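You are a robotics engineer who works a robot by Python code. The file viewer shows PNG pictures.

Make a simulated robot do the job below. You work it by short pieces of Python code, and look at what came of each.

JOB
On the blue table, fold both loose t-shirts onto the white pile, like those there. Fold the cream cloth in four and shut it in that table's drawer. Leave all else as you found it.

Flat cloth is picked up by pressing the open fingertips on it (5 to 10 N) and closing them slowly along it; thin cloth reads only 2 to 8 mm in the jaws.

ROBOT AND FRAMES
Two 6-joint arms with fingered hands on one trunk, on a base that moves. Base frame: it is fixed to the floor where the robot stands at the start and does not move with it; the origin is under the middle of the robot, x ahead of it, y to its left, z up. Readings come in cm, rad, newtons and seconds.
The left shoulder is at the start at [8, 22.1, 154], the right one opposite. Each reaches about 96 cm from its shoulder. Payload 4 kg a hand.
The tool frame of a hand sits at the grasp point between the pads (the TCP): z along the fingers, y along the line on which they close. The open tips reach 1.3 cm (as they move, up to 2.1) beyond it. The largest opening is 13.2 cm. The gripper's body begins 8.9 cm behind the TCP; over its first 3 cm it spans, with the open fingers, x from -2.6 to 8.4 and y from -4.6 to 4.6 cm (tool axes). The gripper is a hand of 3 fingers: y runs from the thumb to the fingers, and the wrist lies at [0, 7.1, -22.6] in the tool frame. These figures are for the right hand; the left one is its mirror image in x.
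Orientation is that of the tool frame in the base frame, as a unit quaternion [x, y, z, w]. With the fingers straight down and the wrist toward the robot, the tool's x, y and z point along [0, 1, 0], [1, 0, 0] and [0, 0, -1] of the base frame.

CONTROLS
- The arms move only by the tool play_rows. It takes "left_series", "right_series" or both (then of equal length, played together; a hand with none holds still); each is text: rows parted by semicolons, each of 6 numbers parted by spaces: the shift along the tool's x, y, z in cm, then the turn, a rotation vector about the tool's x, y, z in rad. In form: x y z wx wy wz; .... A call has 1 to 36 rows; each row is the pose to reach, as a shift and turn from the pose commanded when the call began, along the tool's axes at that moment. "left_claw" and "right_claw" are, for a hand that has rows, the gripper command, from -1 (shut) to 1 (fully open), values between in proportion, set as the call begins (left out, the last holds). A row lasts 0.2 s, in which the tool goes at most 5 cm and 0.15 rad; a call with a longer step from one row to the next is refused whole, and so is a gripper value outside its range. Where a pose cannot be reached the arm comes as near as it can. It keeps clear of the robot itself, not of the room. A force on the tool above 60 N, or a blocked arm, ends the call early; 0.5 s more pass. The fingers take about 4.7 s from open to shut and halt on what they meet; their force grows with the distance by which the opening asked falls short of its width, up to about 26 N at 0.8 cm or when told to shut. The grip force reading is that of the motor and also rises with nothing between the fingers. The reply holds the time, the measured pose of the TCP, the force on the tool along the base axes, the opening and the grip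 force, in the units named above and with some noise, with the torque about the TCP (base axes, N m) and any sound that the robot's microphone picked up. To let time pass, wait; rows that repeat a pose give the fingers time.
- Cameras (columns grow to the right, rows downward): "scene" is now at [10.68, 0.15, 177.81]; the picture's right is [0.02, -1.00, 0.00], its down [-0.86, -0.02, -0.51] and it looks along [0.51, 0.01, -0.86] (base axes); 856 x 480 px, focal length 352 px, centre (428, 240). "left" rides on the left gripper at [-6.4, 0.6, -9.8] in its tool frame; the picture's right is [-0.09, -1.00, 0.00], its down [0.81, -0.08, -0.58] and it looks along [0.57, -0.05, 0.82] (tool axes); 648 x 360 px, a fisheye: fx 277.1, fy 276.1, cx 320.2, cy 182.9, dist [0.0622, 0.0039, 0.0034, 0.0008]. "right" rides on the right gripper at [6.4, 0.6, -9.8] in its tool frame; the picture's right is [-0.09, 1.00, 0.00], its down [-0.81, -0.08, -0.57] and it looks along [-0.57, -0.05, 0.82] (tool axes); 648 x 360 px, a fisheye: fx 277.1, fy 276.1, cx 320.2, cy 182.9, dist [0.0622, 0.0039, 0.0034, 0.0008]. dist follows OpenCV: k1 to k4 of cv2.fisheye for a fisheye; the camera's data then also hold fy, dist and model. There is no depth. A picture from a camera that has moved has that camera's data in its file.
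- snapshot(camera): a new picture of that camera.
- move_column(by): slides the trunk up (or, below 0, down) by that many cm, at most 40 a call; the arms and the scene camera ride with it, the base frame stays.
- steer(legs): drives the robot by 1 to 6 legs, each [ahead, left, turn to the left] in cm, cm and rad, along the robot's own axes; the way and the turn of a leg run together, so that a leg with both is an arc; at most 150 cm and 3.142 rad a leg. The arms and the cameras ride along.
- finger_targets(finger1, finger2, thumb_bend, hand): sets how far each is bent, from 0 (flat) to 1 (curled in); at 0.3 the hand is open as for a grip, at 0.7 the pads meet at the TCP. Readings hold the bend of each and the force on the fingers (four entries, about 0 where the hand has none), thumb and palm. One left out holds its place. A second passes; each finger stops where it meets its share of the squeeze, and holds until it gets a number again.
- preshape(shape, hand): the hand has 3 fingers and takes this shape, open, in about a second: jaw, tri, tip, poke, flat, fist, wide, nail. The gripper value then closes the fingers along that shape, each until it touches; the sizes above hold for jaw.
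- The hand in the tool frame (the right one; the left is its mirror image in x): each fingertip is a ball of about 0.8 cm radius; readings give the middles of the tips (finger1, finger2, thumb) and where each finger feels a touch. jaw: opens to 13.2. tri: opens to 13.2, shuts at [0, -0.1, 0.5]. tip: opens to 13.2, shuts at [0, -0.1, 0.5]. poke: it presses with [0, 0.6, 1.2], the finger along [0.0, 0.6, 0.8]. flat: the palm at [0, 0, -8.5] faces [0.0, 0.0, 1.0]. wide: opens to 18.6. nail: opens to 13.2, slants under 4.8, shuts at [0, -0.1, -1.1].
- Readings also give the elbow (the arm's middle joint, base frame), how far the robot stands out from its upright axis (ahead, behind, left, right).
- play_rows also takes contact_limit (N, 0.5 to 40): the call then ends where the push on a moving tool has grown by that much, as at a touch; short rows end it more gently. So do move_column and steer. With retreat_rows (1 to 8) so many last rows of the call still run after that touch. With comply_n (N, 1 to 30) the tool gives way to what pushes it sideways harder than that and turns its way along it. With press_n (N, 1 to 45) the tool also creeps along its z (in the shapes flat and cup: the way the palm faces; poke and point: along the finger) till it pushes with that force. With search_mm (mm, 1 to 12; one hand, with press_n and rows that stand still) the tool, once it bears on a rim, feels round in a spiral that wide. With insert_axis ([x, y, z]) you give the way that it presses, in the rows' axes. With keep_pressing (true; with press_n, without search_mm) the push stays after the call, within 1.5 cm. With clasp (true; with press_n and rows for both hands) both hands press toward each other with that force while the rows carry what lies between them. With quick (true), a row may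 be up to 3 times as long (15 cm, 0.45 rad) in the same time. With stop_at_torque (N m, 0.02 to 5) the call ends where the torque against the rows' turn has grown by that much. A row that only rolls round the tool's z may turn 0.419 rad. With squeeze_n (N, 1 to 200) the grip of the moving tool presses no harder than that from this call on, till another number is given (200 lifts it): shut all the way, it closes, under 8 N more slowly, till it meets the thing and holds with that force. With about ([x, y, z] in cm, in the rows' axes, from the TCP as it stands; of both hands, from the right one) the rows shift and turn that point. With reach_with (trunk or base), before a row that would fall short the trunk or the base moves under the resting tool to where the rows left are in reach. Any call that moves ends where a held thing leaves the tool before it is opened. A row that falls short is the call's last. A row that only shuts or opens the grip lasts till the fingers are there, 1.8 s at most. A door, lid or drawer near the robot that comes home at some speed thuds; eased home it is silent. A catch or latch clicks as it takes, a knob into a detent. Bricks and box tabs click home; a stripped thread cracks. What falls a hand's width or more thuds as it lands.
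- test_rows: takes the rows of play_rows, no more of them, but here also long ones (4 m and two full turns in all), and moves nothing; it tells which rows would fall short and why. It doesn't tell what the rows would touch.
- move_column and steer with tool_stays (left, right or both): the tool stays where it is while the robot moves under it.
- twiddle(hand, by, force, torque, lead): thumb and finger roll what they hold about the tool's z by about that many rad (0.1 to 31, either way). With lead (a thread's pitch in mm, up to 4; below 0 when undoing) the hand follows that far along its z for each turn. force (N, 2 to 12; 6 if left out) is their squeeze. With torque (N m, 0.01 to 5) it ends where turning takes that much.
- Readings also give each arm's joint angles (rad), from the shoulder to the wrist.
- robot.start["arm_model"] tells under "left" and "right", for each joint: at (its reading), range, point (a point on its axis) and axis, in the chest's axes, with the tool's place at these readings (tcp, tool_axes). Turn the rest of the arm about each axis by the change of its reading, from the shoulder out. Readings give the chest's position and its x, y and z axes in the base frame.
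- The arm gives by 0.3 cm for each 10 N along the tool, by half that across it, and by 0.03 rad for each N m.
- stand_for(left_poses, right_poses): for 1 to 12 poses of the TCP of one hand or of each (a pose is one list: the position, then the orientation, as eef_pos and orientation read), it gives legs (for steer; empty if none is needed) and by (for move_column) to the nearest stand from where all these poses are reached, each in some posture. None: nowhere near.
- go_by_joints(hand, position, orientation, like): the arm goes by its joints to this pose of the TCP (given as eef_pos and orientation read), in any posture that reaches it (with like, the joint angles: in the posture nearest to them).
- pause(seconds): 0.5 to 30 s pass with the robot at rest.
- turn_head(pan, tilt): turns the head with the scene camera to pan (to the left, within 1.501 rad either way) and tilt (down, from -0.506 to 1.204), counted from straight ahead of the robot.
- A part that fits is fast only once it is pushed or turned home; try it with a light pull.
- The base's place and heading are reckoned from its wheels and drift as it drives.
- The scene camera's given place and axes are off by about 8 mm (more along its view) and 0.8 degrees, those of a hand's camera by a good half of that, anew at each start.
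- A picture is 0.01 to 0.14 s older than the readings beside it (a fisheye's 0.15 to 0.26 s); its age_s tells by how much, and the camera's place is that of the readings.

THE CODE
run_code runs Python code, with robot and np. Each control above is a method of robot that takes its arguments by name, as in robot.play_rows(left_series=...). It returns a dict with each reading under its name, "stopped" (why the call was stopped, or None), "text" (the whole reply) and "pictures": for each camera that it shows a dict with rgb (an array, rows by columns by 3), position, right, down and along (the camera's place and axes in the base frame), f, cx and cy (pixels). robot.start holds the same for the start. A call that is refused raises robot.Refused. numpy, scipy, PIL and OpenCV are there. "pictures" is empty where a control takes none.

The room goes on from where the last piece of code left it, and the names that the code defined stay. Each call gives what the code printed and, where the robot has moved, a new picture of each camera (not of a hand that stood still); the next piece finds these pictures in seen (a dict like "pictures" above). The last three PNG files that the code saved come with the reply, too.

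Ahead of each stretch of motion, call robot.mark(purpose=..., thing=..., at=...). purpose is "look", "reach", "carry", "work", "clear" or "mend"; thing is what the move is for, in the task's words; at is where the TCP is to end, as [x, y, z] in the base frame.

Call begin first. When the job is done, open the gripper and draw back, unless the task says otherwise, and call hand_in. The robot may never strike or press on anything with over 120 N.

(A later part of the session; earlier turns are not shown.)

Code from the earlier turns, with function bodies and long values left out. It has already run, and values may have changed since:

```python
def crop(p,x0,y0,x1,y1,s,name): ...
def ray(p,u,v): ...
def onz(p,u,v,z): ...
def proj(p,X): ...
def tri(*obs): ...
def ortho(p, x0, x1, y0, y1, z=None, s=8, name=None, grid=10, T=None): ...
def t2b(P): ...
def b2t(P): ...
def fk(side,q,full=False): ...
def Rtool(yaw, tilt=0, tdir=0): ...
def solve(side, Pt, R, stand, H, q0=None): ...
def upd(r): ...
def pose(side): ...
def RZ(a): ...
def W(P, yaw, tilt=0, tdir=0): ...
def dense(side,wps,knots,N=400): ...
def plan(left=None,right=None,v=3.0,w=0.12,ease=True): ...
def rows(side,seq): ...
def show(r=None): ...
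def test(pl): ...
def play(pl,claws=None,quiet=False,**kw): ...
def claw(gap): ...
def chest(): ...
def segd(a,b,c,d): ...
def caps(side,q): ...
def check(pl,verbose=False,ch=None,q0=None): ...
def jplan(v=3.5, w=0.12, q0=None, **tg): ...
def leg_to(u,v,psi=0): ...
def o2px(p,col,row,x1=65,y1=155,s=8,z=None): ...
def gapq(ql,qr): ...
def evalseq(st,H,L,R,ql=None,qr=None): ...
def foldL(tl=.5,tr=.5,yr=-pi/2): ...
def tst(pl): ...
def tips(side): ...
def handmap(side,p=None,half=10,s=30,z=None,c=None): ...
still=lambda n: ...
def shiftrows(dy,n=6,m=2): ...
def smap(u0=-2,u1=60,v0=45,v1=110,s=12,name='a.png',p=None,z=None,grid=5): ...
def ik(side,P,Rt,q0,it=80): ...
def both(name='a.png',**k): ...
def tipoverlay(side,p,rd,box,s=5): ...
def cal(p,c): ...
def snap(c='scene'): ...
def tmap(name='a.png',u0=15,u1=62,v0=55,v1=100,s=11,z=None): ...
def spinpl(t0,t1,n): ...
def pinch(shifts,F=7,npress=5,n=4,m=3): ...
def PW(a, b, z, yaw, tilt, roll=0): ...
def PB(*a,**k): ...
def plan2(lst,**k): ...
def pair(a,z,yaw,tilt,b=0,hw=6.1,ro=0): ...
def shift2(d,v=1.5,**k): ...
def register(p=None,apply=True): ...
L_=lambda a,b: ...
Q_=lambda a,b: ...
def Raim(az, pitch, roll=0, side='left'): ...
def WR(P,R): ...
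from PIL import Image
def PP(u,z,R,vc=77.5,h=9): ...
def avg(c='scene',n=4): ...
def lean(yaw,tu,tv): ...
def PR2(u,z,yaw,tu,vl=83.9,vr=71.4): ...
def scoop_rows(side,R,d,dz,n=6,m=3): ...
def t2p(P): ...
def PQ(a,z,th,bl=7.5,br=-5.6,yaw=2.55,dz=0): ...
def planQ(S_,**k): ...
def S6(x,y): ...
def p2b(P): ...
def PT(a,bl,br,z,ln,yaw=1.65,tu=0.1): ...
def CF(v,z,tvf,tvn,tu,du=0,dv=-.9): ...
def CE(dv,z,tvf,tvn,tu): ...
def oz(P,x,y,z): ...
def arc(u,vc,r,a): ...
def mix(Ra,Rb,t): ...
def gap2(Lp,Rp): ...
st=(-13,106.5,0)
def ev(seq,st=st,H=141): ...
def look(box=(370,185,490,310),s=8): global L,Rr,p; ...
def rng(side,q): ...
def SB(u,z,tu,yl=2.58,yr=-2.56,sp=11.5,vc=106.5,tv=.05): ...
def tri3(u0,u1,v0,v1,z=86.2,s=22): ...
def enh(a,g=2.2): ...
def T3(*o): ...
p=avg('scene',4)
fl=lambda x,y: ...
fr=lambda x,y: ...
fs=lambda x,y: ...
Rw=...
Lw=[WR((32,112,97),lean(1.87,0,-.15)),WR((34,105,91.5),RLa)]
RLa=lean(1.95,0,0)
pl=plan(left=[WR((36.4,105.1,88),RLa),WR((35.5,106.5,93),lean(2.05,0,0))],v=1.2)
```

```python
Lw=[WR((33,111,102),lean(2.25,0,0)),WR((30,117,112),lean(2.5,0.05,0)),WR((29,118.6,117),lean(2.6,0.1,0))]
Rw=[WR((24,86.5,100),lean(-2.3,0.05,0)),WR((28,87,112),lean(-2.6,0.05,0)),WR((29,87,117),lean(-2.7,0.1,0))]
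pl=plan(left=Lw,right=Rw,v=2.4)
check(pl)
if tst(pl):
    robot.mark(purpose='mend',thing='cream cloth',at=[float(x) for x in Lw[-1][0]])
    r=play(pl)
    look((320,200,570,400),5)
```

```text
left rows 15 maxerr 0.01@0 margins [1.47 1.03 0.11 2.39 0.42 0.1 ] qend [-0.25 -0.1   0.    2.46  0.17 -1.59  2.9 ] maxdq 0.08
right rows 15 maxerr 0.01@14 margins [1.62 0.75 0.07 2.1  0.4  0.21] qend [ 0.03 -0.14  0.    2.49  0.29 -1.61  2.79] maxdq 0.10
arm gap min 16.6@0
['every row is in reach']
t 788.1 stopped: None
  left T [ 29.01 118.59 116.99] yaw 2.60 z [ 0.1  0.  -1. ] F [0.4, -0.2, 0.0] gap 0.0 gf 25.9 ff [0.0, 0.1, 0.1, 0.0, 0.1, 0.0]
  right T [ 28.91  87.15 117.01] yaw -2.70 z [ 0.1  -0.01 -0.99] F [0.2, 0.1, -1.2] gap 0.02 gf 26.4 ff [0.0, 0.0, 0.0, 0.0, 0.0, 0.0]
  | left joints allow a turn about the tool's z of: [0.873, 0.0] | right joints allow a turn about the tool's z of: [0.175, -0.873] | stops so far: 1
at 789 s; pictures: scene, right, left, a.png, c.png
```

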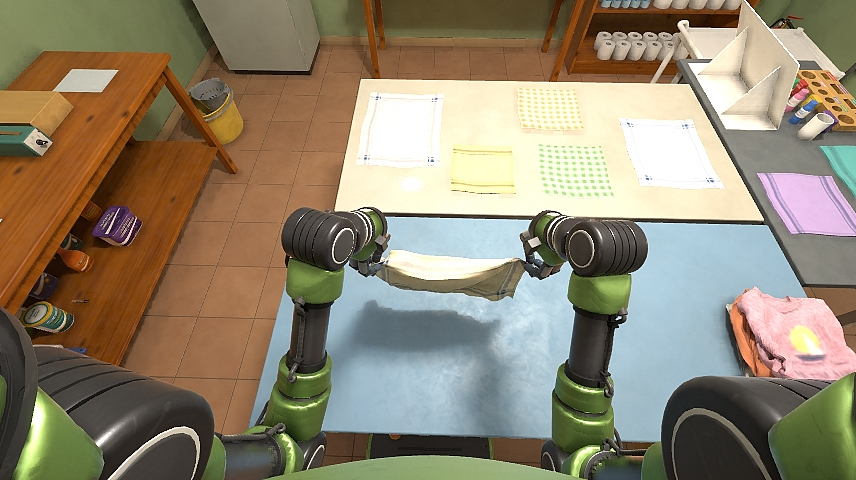

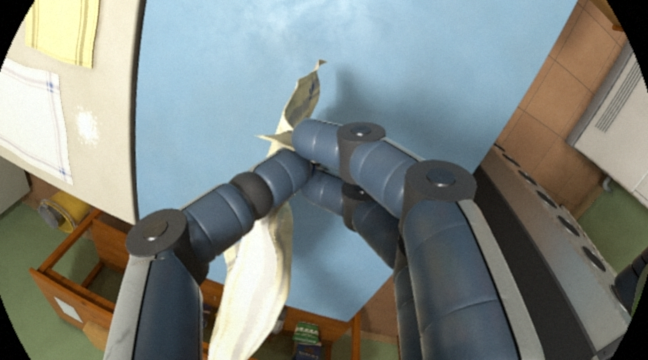

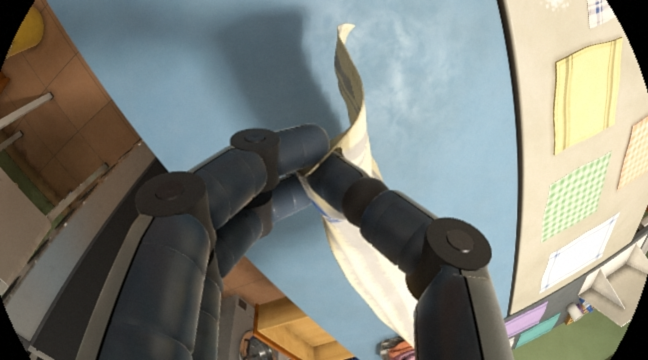

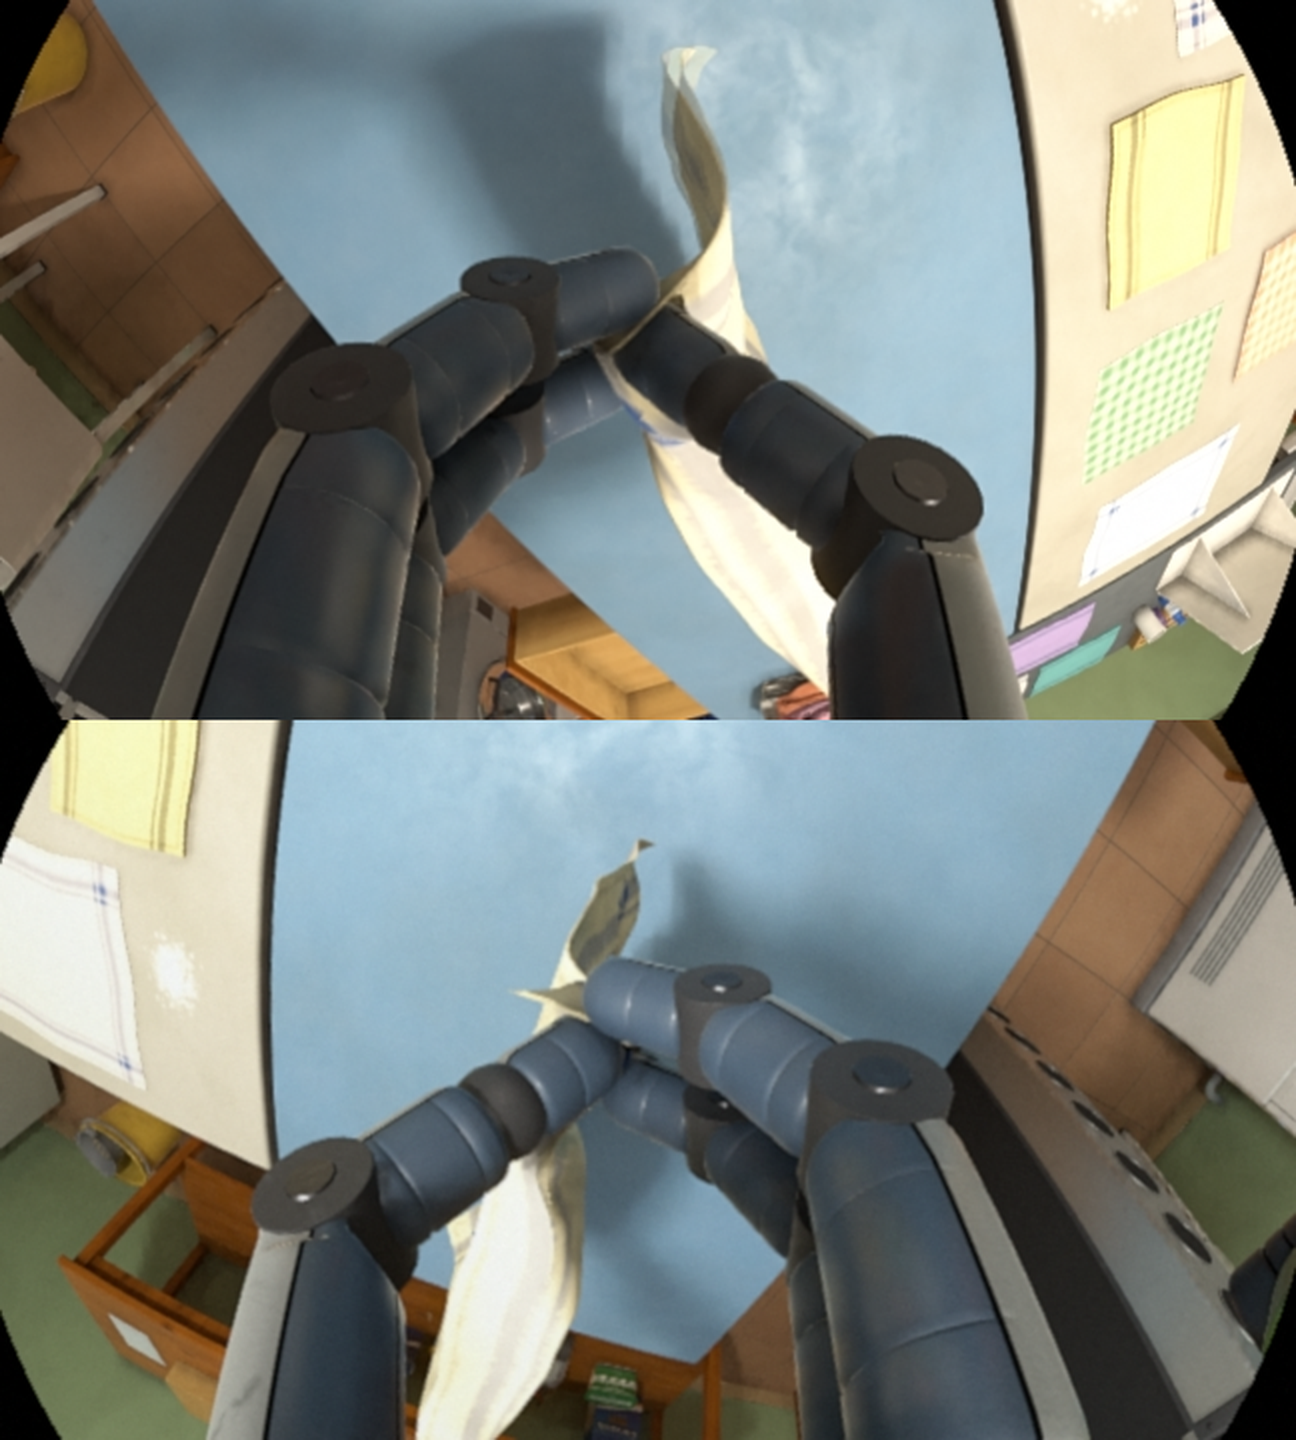

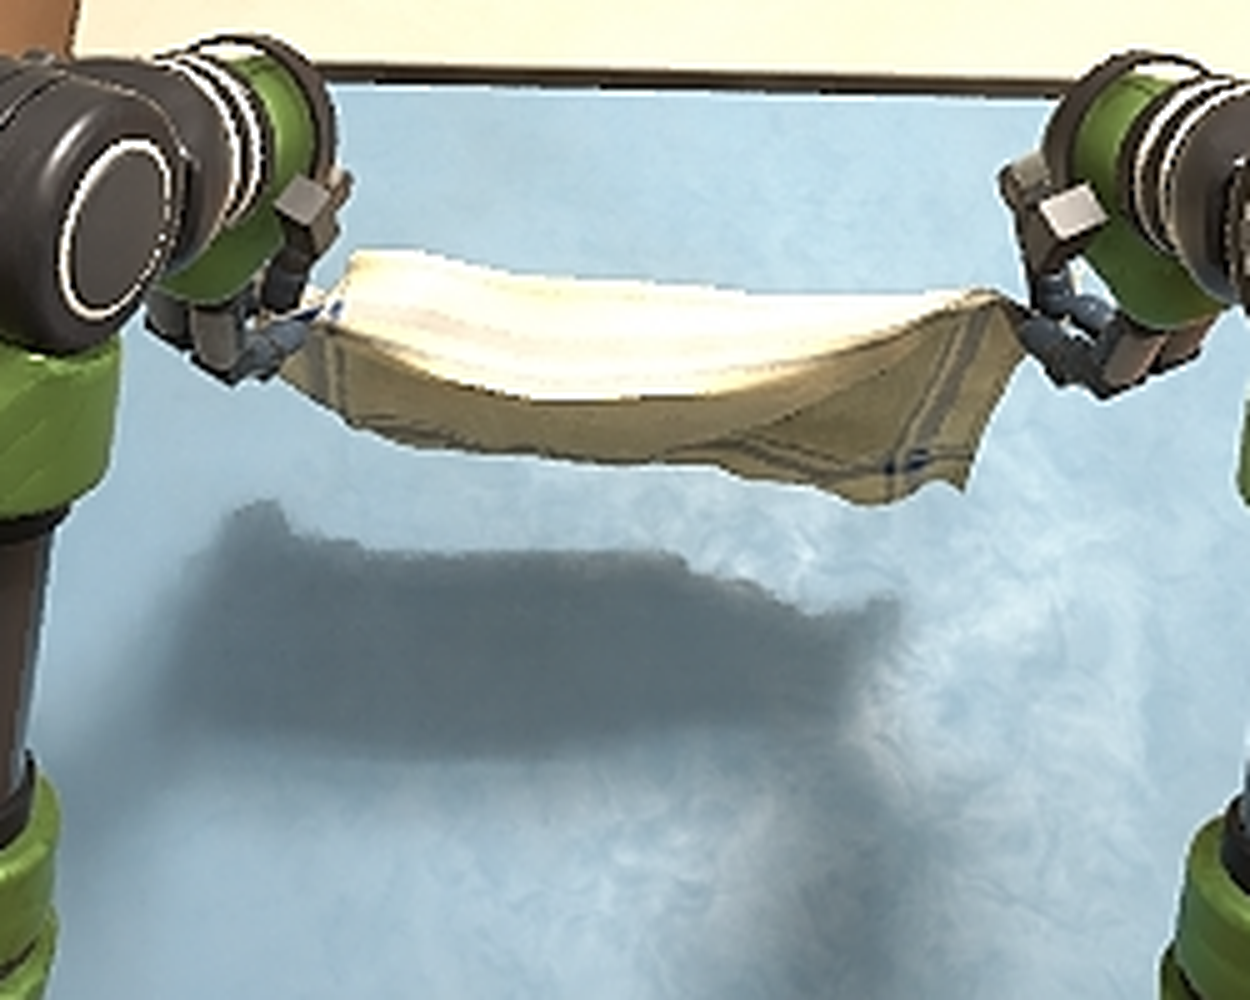

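```python
p=avg('scene',6);L=avg('left',4);Rr=avg('right',4)
Image.fromarray(enh(p['rgb'][240:310,365:540],5)).resize((1575,630),Image.LANCZOS).save('c.png')
a=Image.fromarray(enh(L['rgb'][150:360,280:440],5)).resize((800,1050),Image.LANCZOS)
b=Image.fromarray(enh(Rr['rgb'][150:360,190:350],5)).resize((800,1050),Image.LANCZOS)
Image.fromarray(np.hstack([a,b])).save('a.png')
```

```text
at 789 s; pictures: c.png, a.png
```

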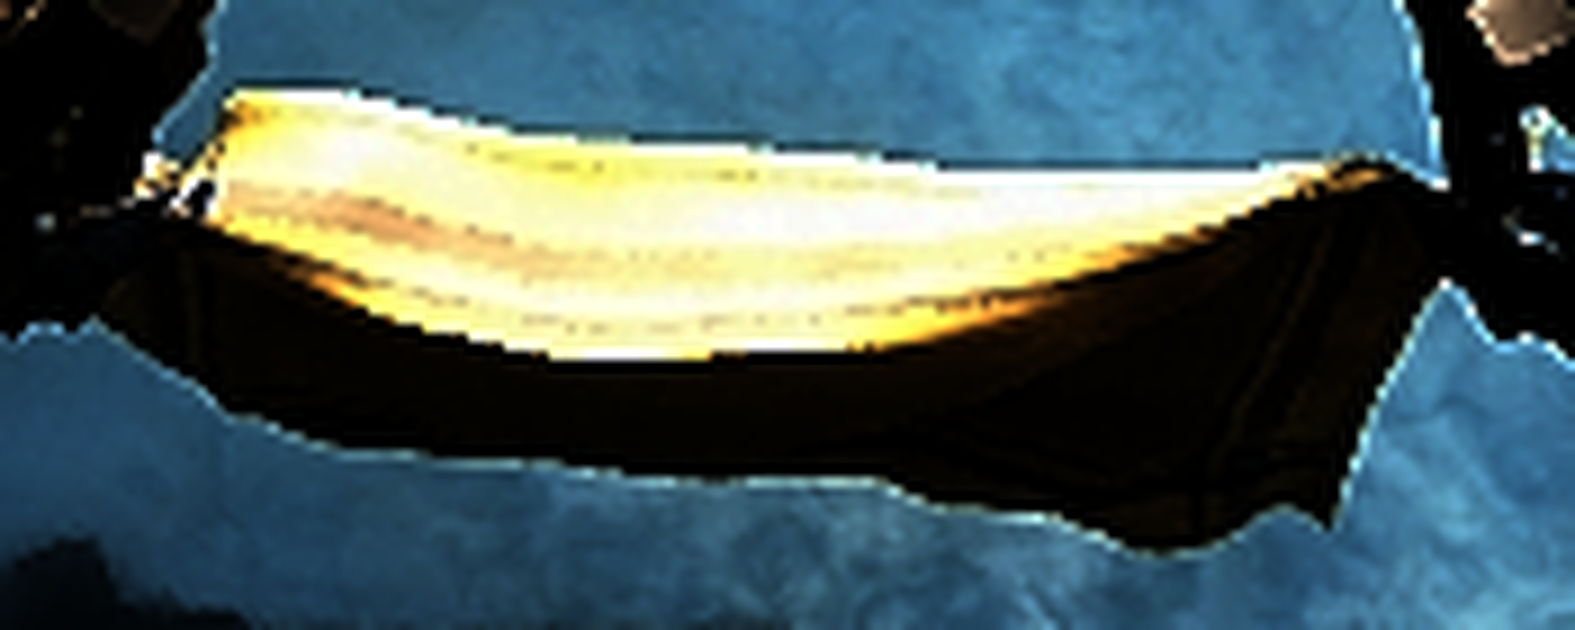

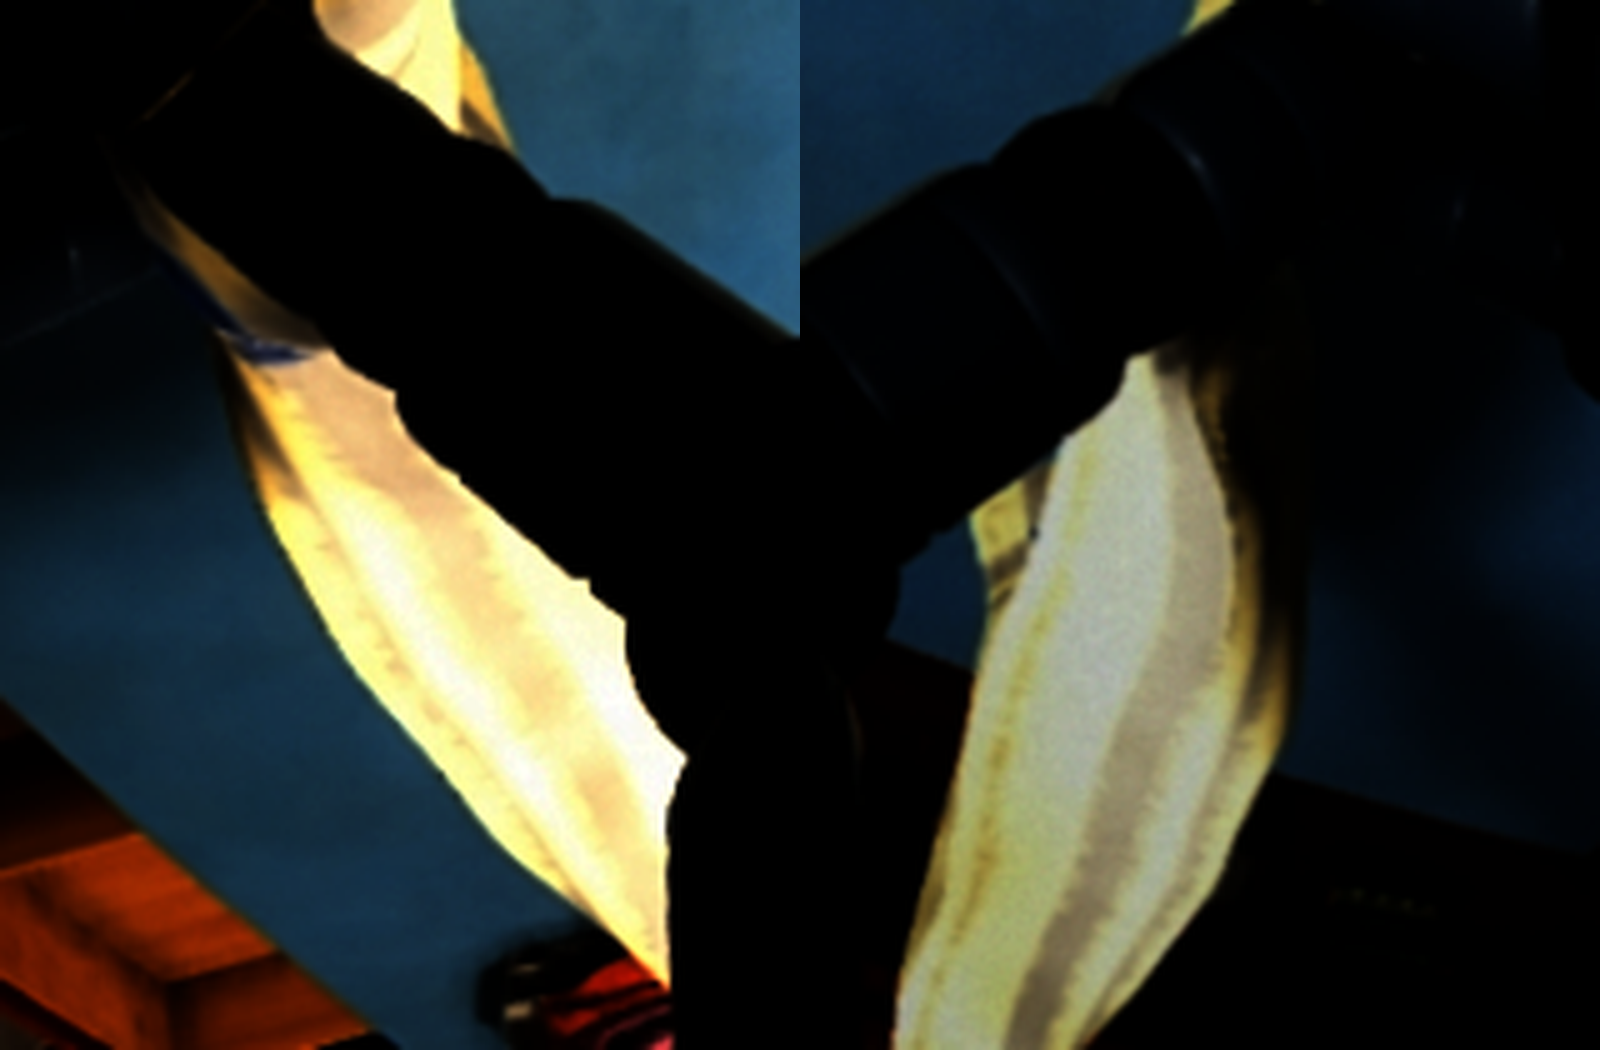

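```python
q_l=np.array([-0.56,0.13,0,1.9,0.61,-1.55,2.3]);q_r=np.array([-0.12,0.55,0,1.29,0.7,-1.71,1.8])
for H in (141,146,150,155):
  for vc,un in ((98,29.5),(94,29.5)):
    seq=[(((un,v,z),lean(1.58,0,tv)),((un+22.5,v,z),lean(-1.56,tu,tv*.8 if tv<-.15 else 0))) for v,z,tv,tu in((vc,86.5,0,0),(vc,104.5,-.08,.05),(vc+10,98,-.17,.1),(vc+21,87.6,-.33,.12))]
    o=evalseq(st,H,[s[0] for s in seq],[s[1] for s in seq],q_l,q_r)
    print(H,vc,[(float(a[0][0]),float(a[1]),float(a[2])) for a in o])
```

```text
141 98 [(4.0, 0.0, 0.0), (1.3, 0.0, 0.0), (5.4, 0.0, 0.0), (7.8, 0.0, 0.0)]
141 94 [(2.6, 0.0, 0.0), (-0.2, 0.0, 0.0), (4.1, 0.0, 0.0), (7.8, 0.0, 0.0)]
146 98 [(5.9, 0.0, 0.0), (2.4, 0.0, 0.0), (6.4, 0.0, 0.0), (11.7, 0.0, 8.4)]
146 94 [(4.8, 0.0, 0.0), (1.0, 0.0, 0.0), (5.2, 0.0, 0.0), (7.8, 0.0, 0.0)]
150 98 [(8.1, 0.0, 0.0), (3.3, 0.0, 0.0), (7.0, 0.0, 0.0), (17.0, 0.0, 17.4)]
150 94 [(7.0, 0.0, 0.0), (1.9, 0.0, 0.0), (5.9, 0.0, 0.0), (12.9, 0.0, 10.1)]
155 98 [(14.2, 0.0, 12.3), (4.1, 0.0, 0.0), (8.0, 0.0, 0.0), (21.4, 0.0, 26.3)]
155 94 [(13.2, 0.0, 11.1), (2.6, 0.0, 0.0), (7.0, 0.0, 0.0), (19.6, 0.0, 21.3)]
at 789 s; pictures: none, as the robot has not moved
```

```python
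def SC(u,z,tu,yl,yr=-2.72,sp=32.2,vc=97):
    return (WR((u,vc+sp/2,z),lean(yl,tu,0)),WR((u,vc-sp/2,z),lean(yr,tu,0)))
S_=[SC(24.5,114.5,.0,2.45,vc=99),SC(22,112.3,-.05,2.4),SC(25,110.8,-.05,2.42),SC(29,108.6,-.05,2.48),SC(34,104.5,-.05,2.55),SC(41,97.5,-.08,2.6),SC(47.5,90.8,-.1,2.62),SC(50.2,88.2,-.12,2.62),SC(51.2,87.8,-.12,2.62)]
pl=planQ(S_,v=1.8)
check(pl)
if tst(pl):
    robot.mark(purpose='mend',thing='cream cloth',at=[float(x) for x in pl['left'][-1][0]])
    r=play(pl)
    look((350,190,590,370),5)
```

```text
left rows 30 maxerr 0.01@27 margins [1.43 0.95 0.1  2.54 0.39 0.08] qend [-0.23  0.56  0.    0.69  0.33 -0.72  2.68] maxdq 0.15
right rows 30 maxerr 0.02@0 margins [1.58 0.87 0.05 2.42 0.33 0.22] qend [ 0.13  0.49  0.    0.81  0.44 -0.85  2.4 ] maxdq 0.13
arm gap min 22.5@0
['every row is in reach']
t 796.1 stopped: None
  left T [ 51.28 113.04  87.83] yaw 2.62 z [-0.12  0.   -0.99] F [0.5, 0.2, 0.5] gap 0.0 gf 25.9 ff [0.0, 0.0, 0.0, 0.0, 0.0, 0.0]
  right T [51.31 80.94 87.79] yaw -2.71 z [-0.12 -0.   -0.99] F [-0.9, 1.5, 0.3] gap 0.02 gf 25.7 ff [0.1, 0.1, 0.1, 0.0, 0.0, 0.0]
  | left joints allow a turn about the tool's z of: [0.524, -0.175] | right joints allow a turn about the tool's z of: [0.349, -0.698] | stops so far: 1
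at 796 s; pictures: scene, right, left, a.png, c.png
```

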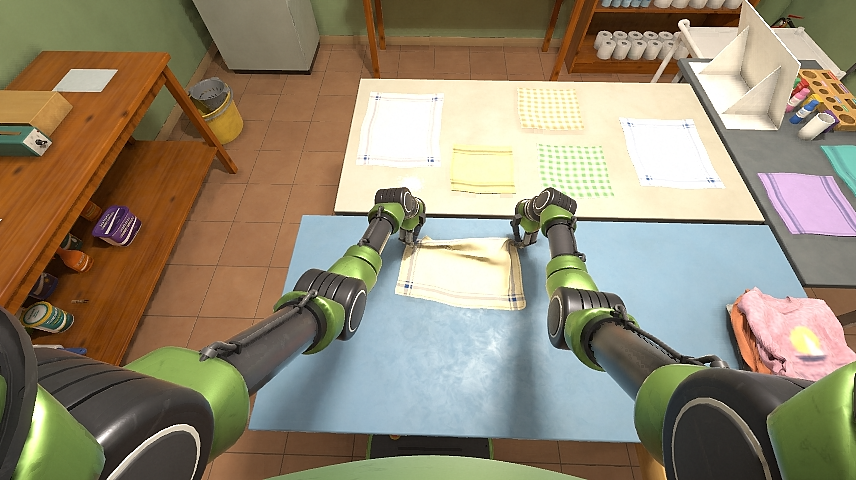

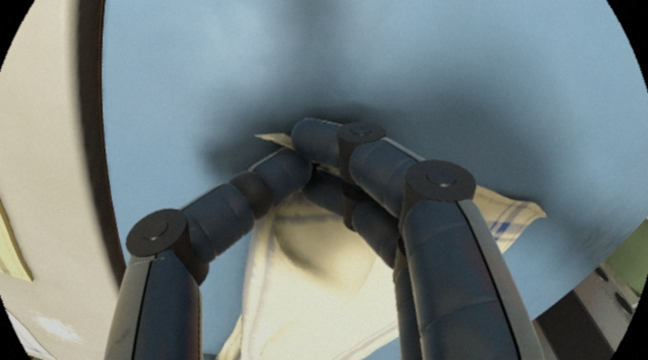

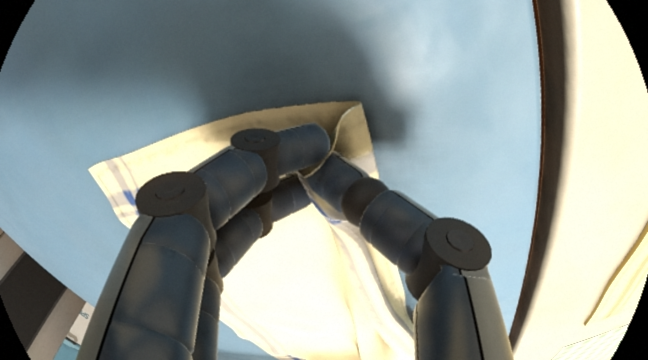

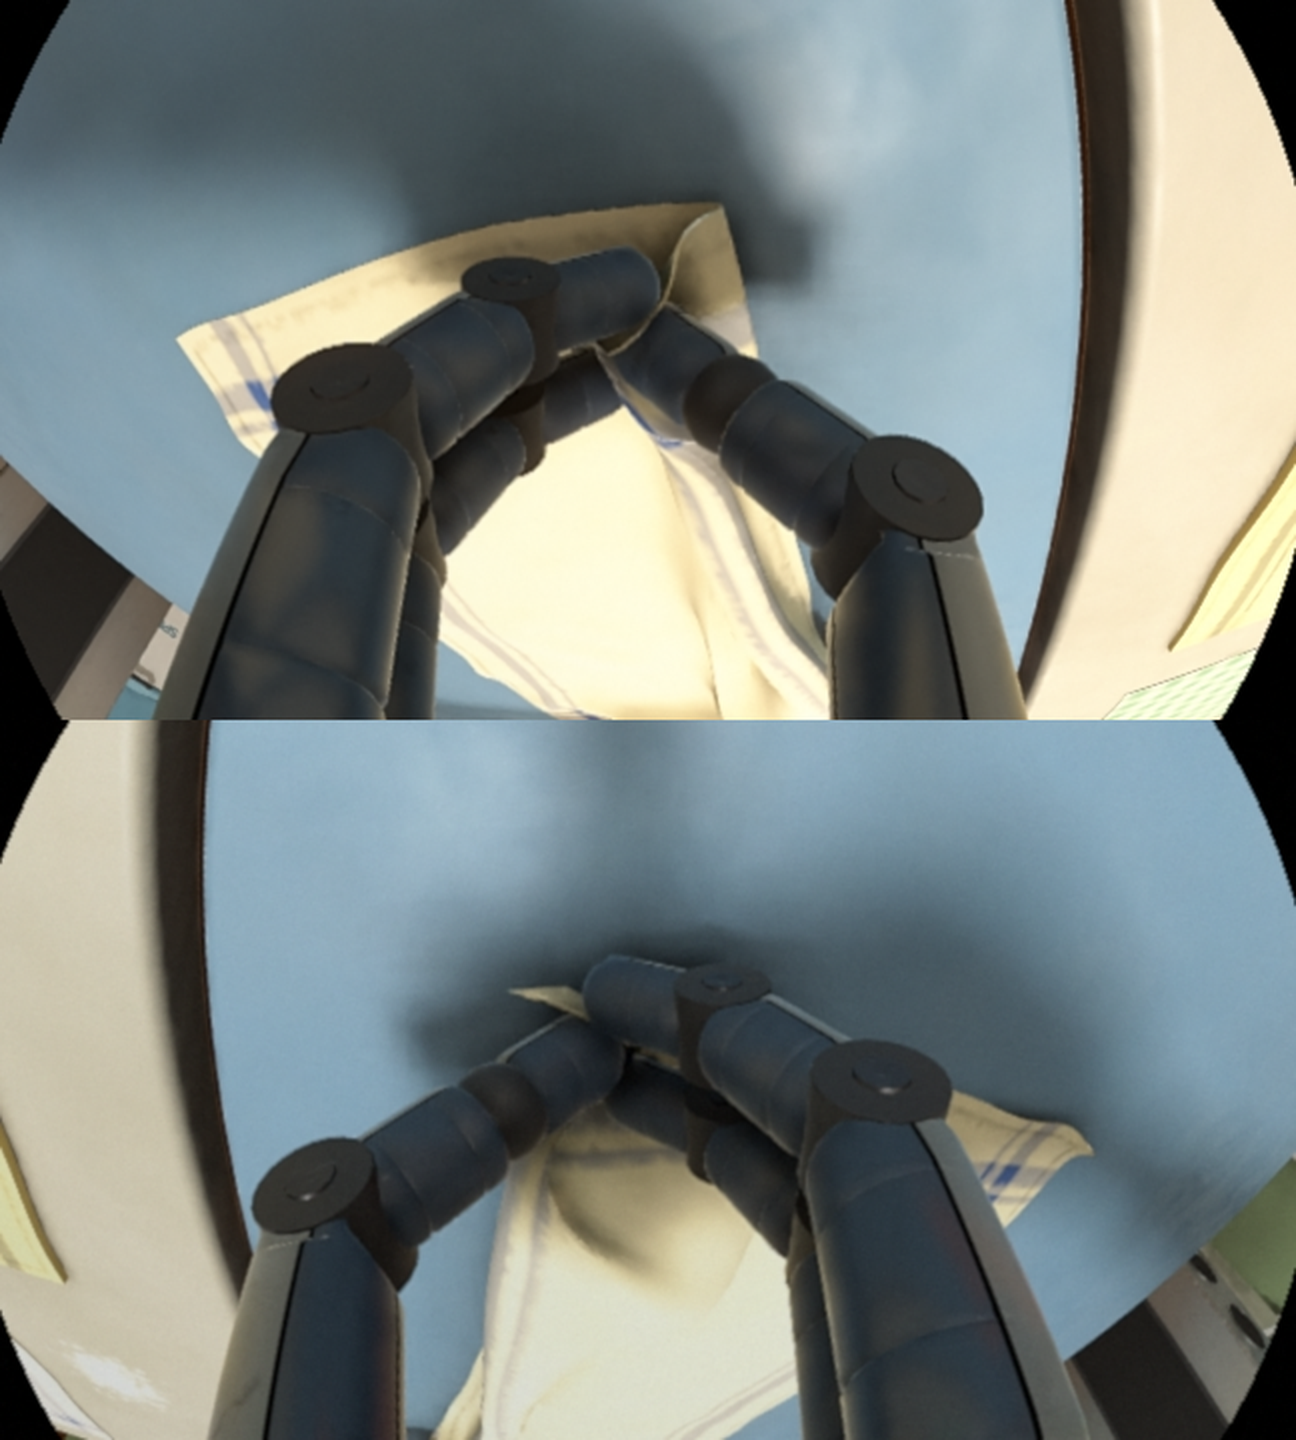

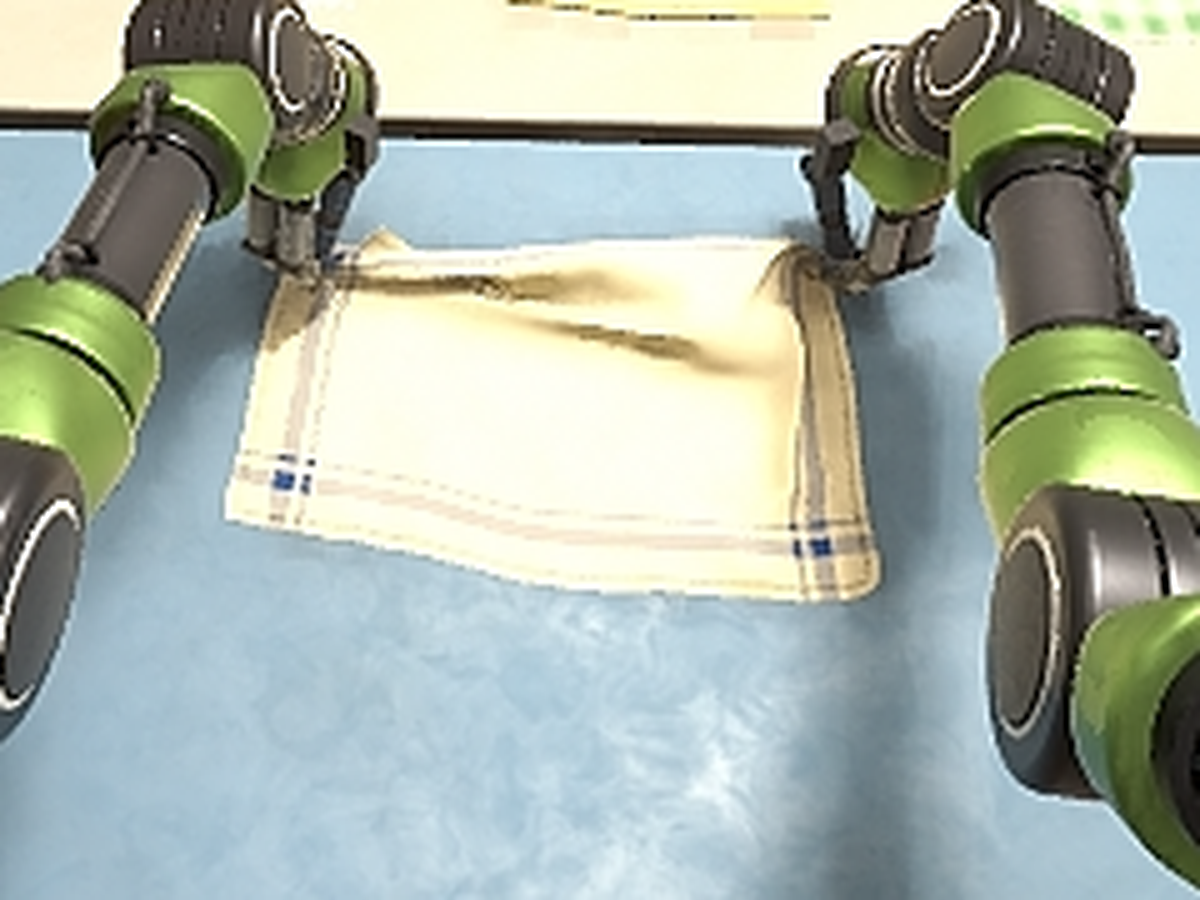

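```python
tri3(26,62,74,122,z=85.6,s=13)
print(oz(L,178/2,338/2,85.5),oz(L,720/2,205/2,85.8),oz(L,758/2,355/2,85.8),oz(Rr,1092/2,(1152-720)/2,85.5))
print([oz(p,350+x/5,190+y/5,85.5).tolist() for x,y in((226,517),(875,595),(385,230),(790,240),(600,240))])
```

```text
[ 35.  117.8  85.5] [ 53.7 114.5  85.8] [ 53.2 110.5  85.8] [29.2 81.7 85.5]
[[34.9, 116.9, 85.5], [31.1, 80.9, 85.5], [54.0, 108.4, 85.5], [53.8, 83.5, 85.5], [53.6, 95.2, 85.5]]
at 796 s; pictures: b.png
```

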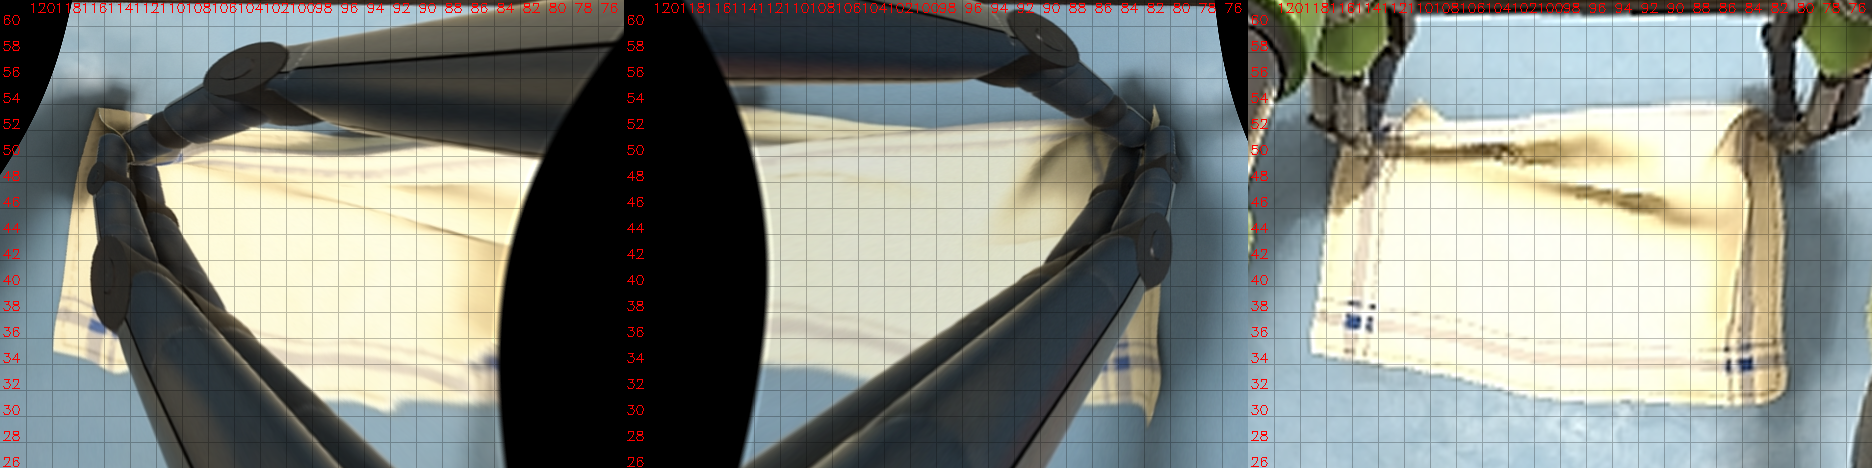

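```python
robot.mark(purpose='clear',thing='cream cloth',at=[float(x) for x in t2b(np.array([54,114,89.5]))])
n=7
Lq=[WR((51.2+2.5*(i+1)/n,113.1+.8*(i+1)/n,87.8+1.0*(i+1)/n),lean(2.62,-.12,0)) for i in range(n)]
Rq=[WR((51.2+1.2*(i+1)/n,80.9-.4*(i+1)/n,87.8+1.2*(i+1)/n),lean(-2.72,-.12,0)) for i in range(n)]
r=play({'left':Lq,'right':Rq},claws=dict(left=claw(4.3),right=claw(4.3)),quiet=True)
Lw=[WR((53.5,114.3,94),lean(2.55,-.08,0)),WR((44,114,103),lean(2.1,0,0)),WR((34,110,108),lean(1.65,0,-.05))]
Rw=[WR((52.4,80.5,94),lean(-2.62,-.08,0)),WR((54,84,103),lean(-2.1,0.02,0)),WR((55,90,108),lean(-1.62,0.05,0))]
pl=plan(left=Lw,right=Rw,v=3.2,w=.13)
check(pl)
if tst(pl):
    robot.mark(purpose='reach',thing='cream cloth',at=[float(x) for x in t2b(np.array([34,110,95]))])
    r=play(pl,quiet=True)
    r=upd(robot.move_column(by=-13));show(r)
    look((350,165,590,345),5)
    tri3(26,62,74,122,z=85.6,s=13)
```

```text
left rows 12 maxerr 0.01@11 margins [1.6  1.25 0.63 2.16 0.31 0.37] qend [-0.27  0.1   0.    1.94  0.7  -1.7   2.14] maxdq 0.21
right rows 12 maxerr 0.01@11 margins [1.72 1.57 0.87 2.16 0.31 0.6 ] qend [ 0.03  0.6   0.    1.22  0.71 -1.7   1.71] maxdq 0.14
arm gap min 19.1@11
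['every row is in reach']
t 804.3 stopped: None
  left T [ 33.98 110.17  95.16] yaw 1.65 z [ 0.   -0.06 -1.  ] F [0.4, -0.3, 0.9] gap 4.4 gf 0.0 ff [0.0, 0.1, 0.0, 0.1, 0.1, 0.1]
  right T [55.01 90.1  95.13] yaw -1.62 z [ 0.05  0.   -1.  ] F [-0.2, -0.1, -0.3] gap 4.44 gf 0.2 ff [0.1, 0.1, 0.1, 0.0, 0.1, 0.0]
  | stops so far: 1
at 804 s; pictures: scene, right, left, a.png, c.png, b.png
```

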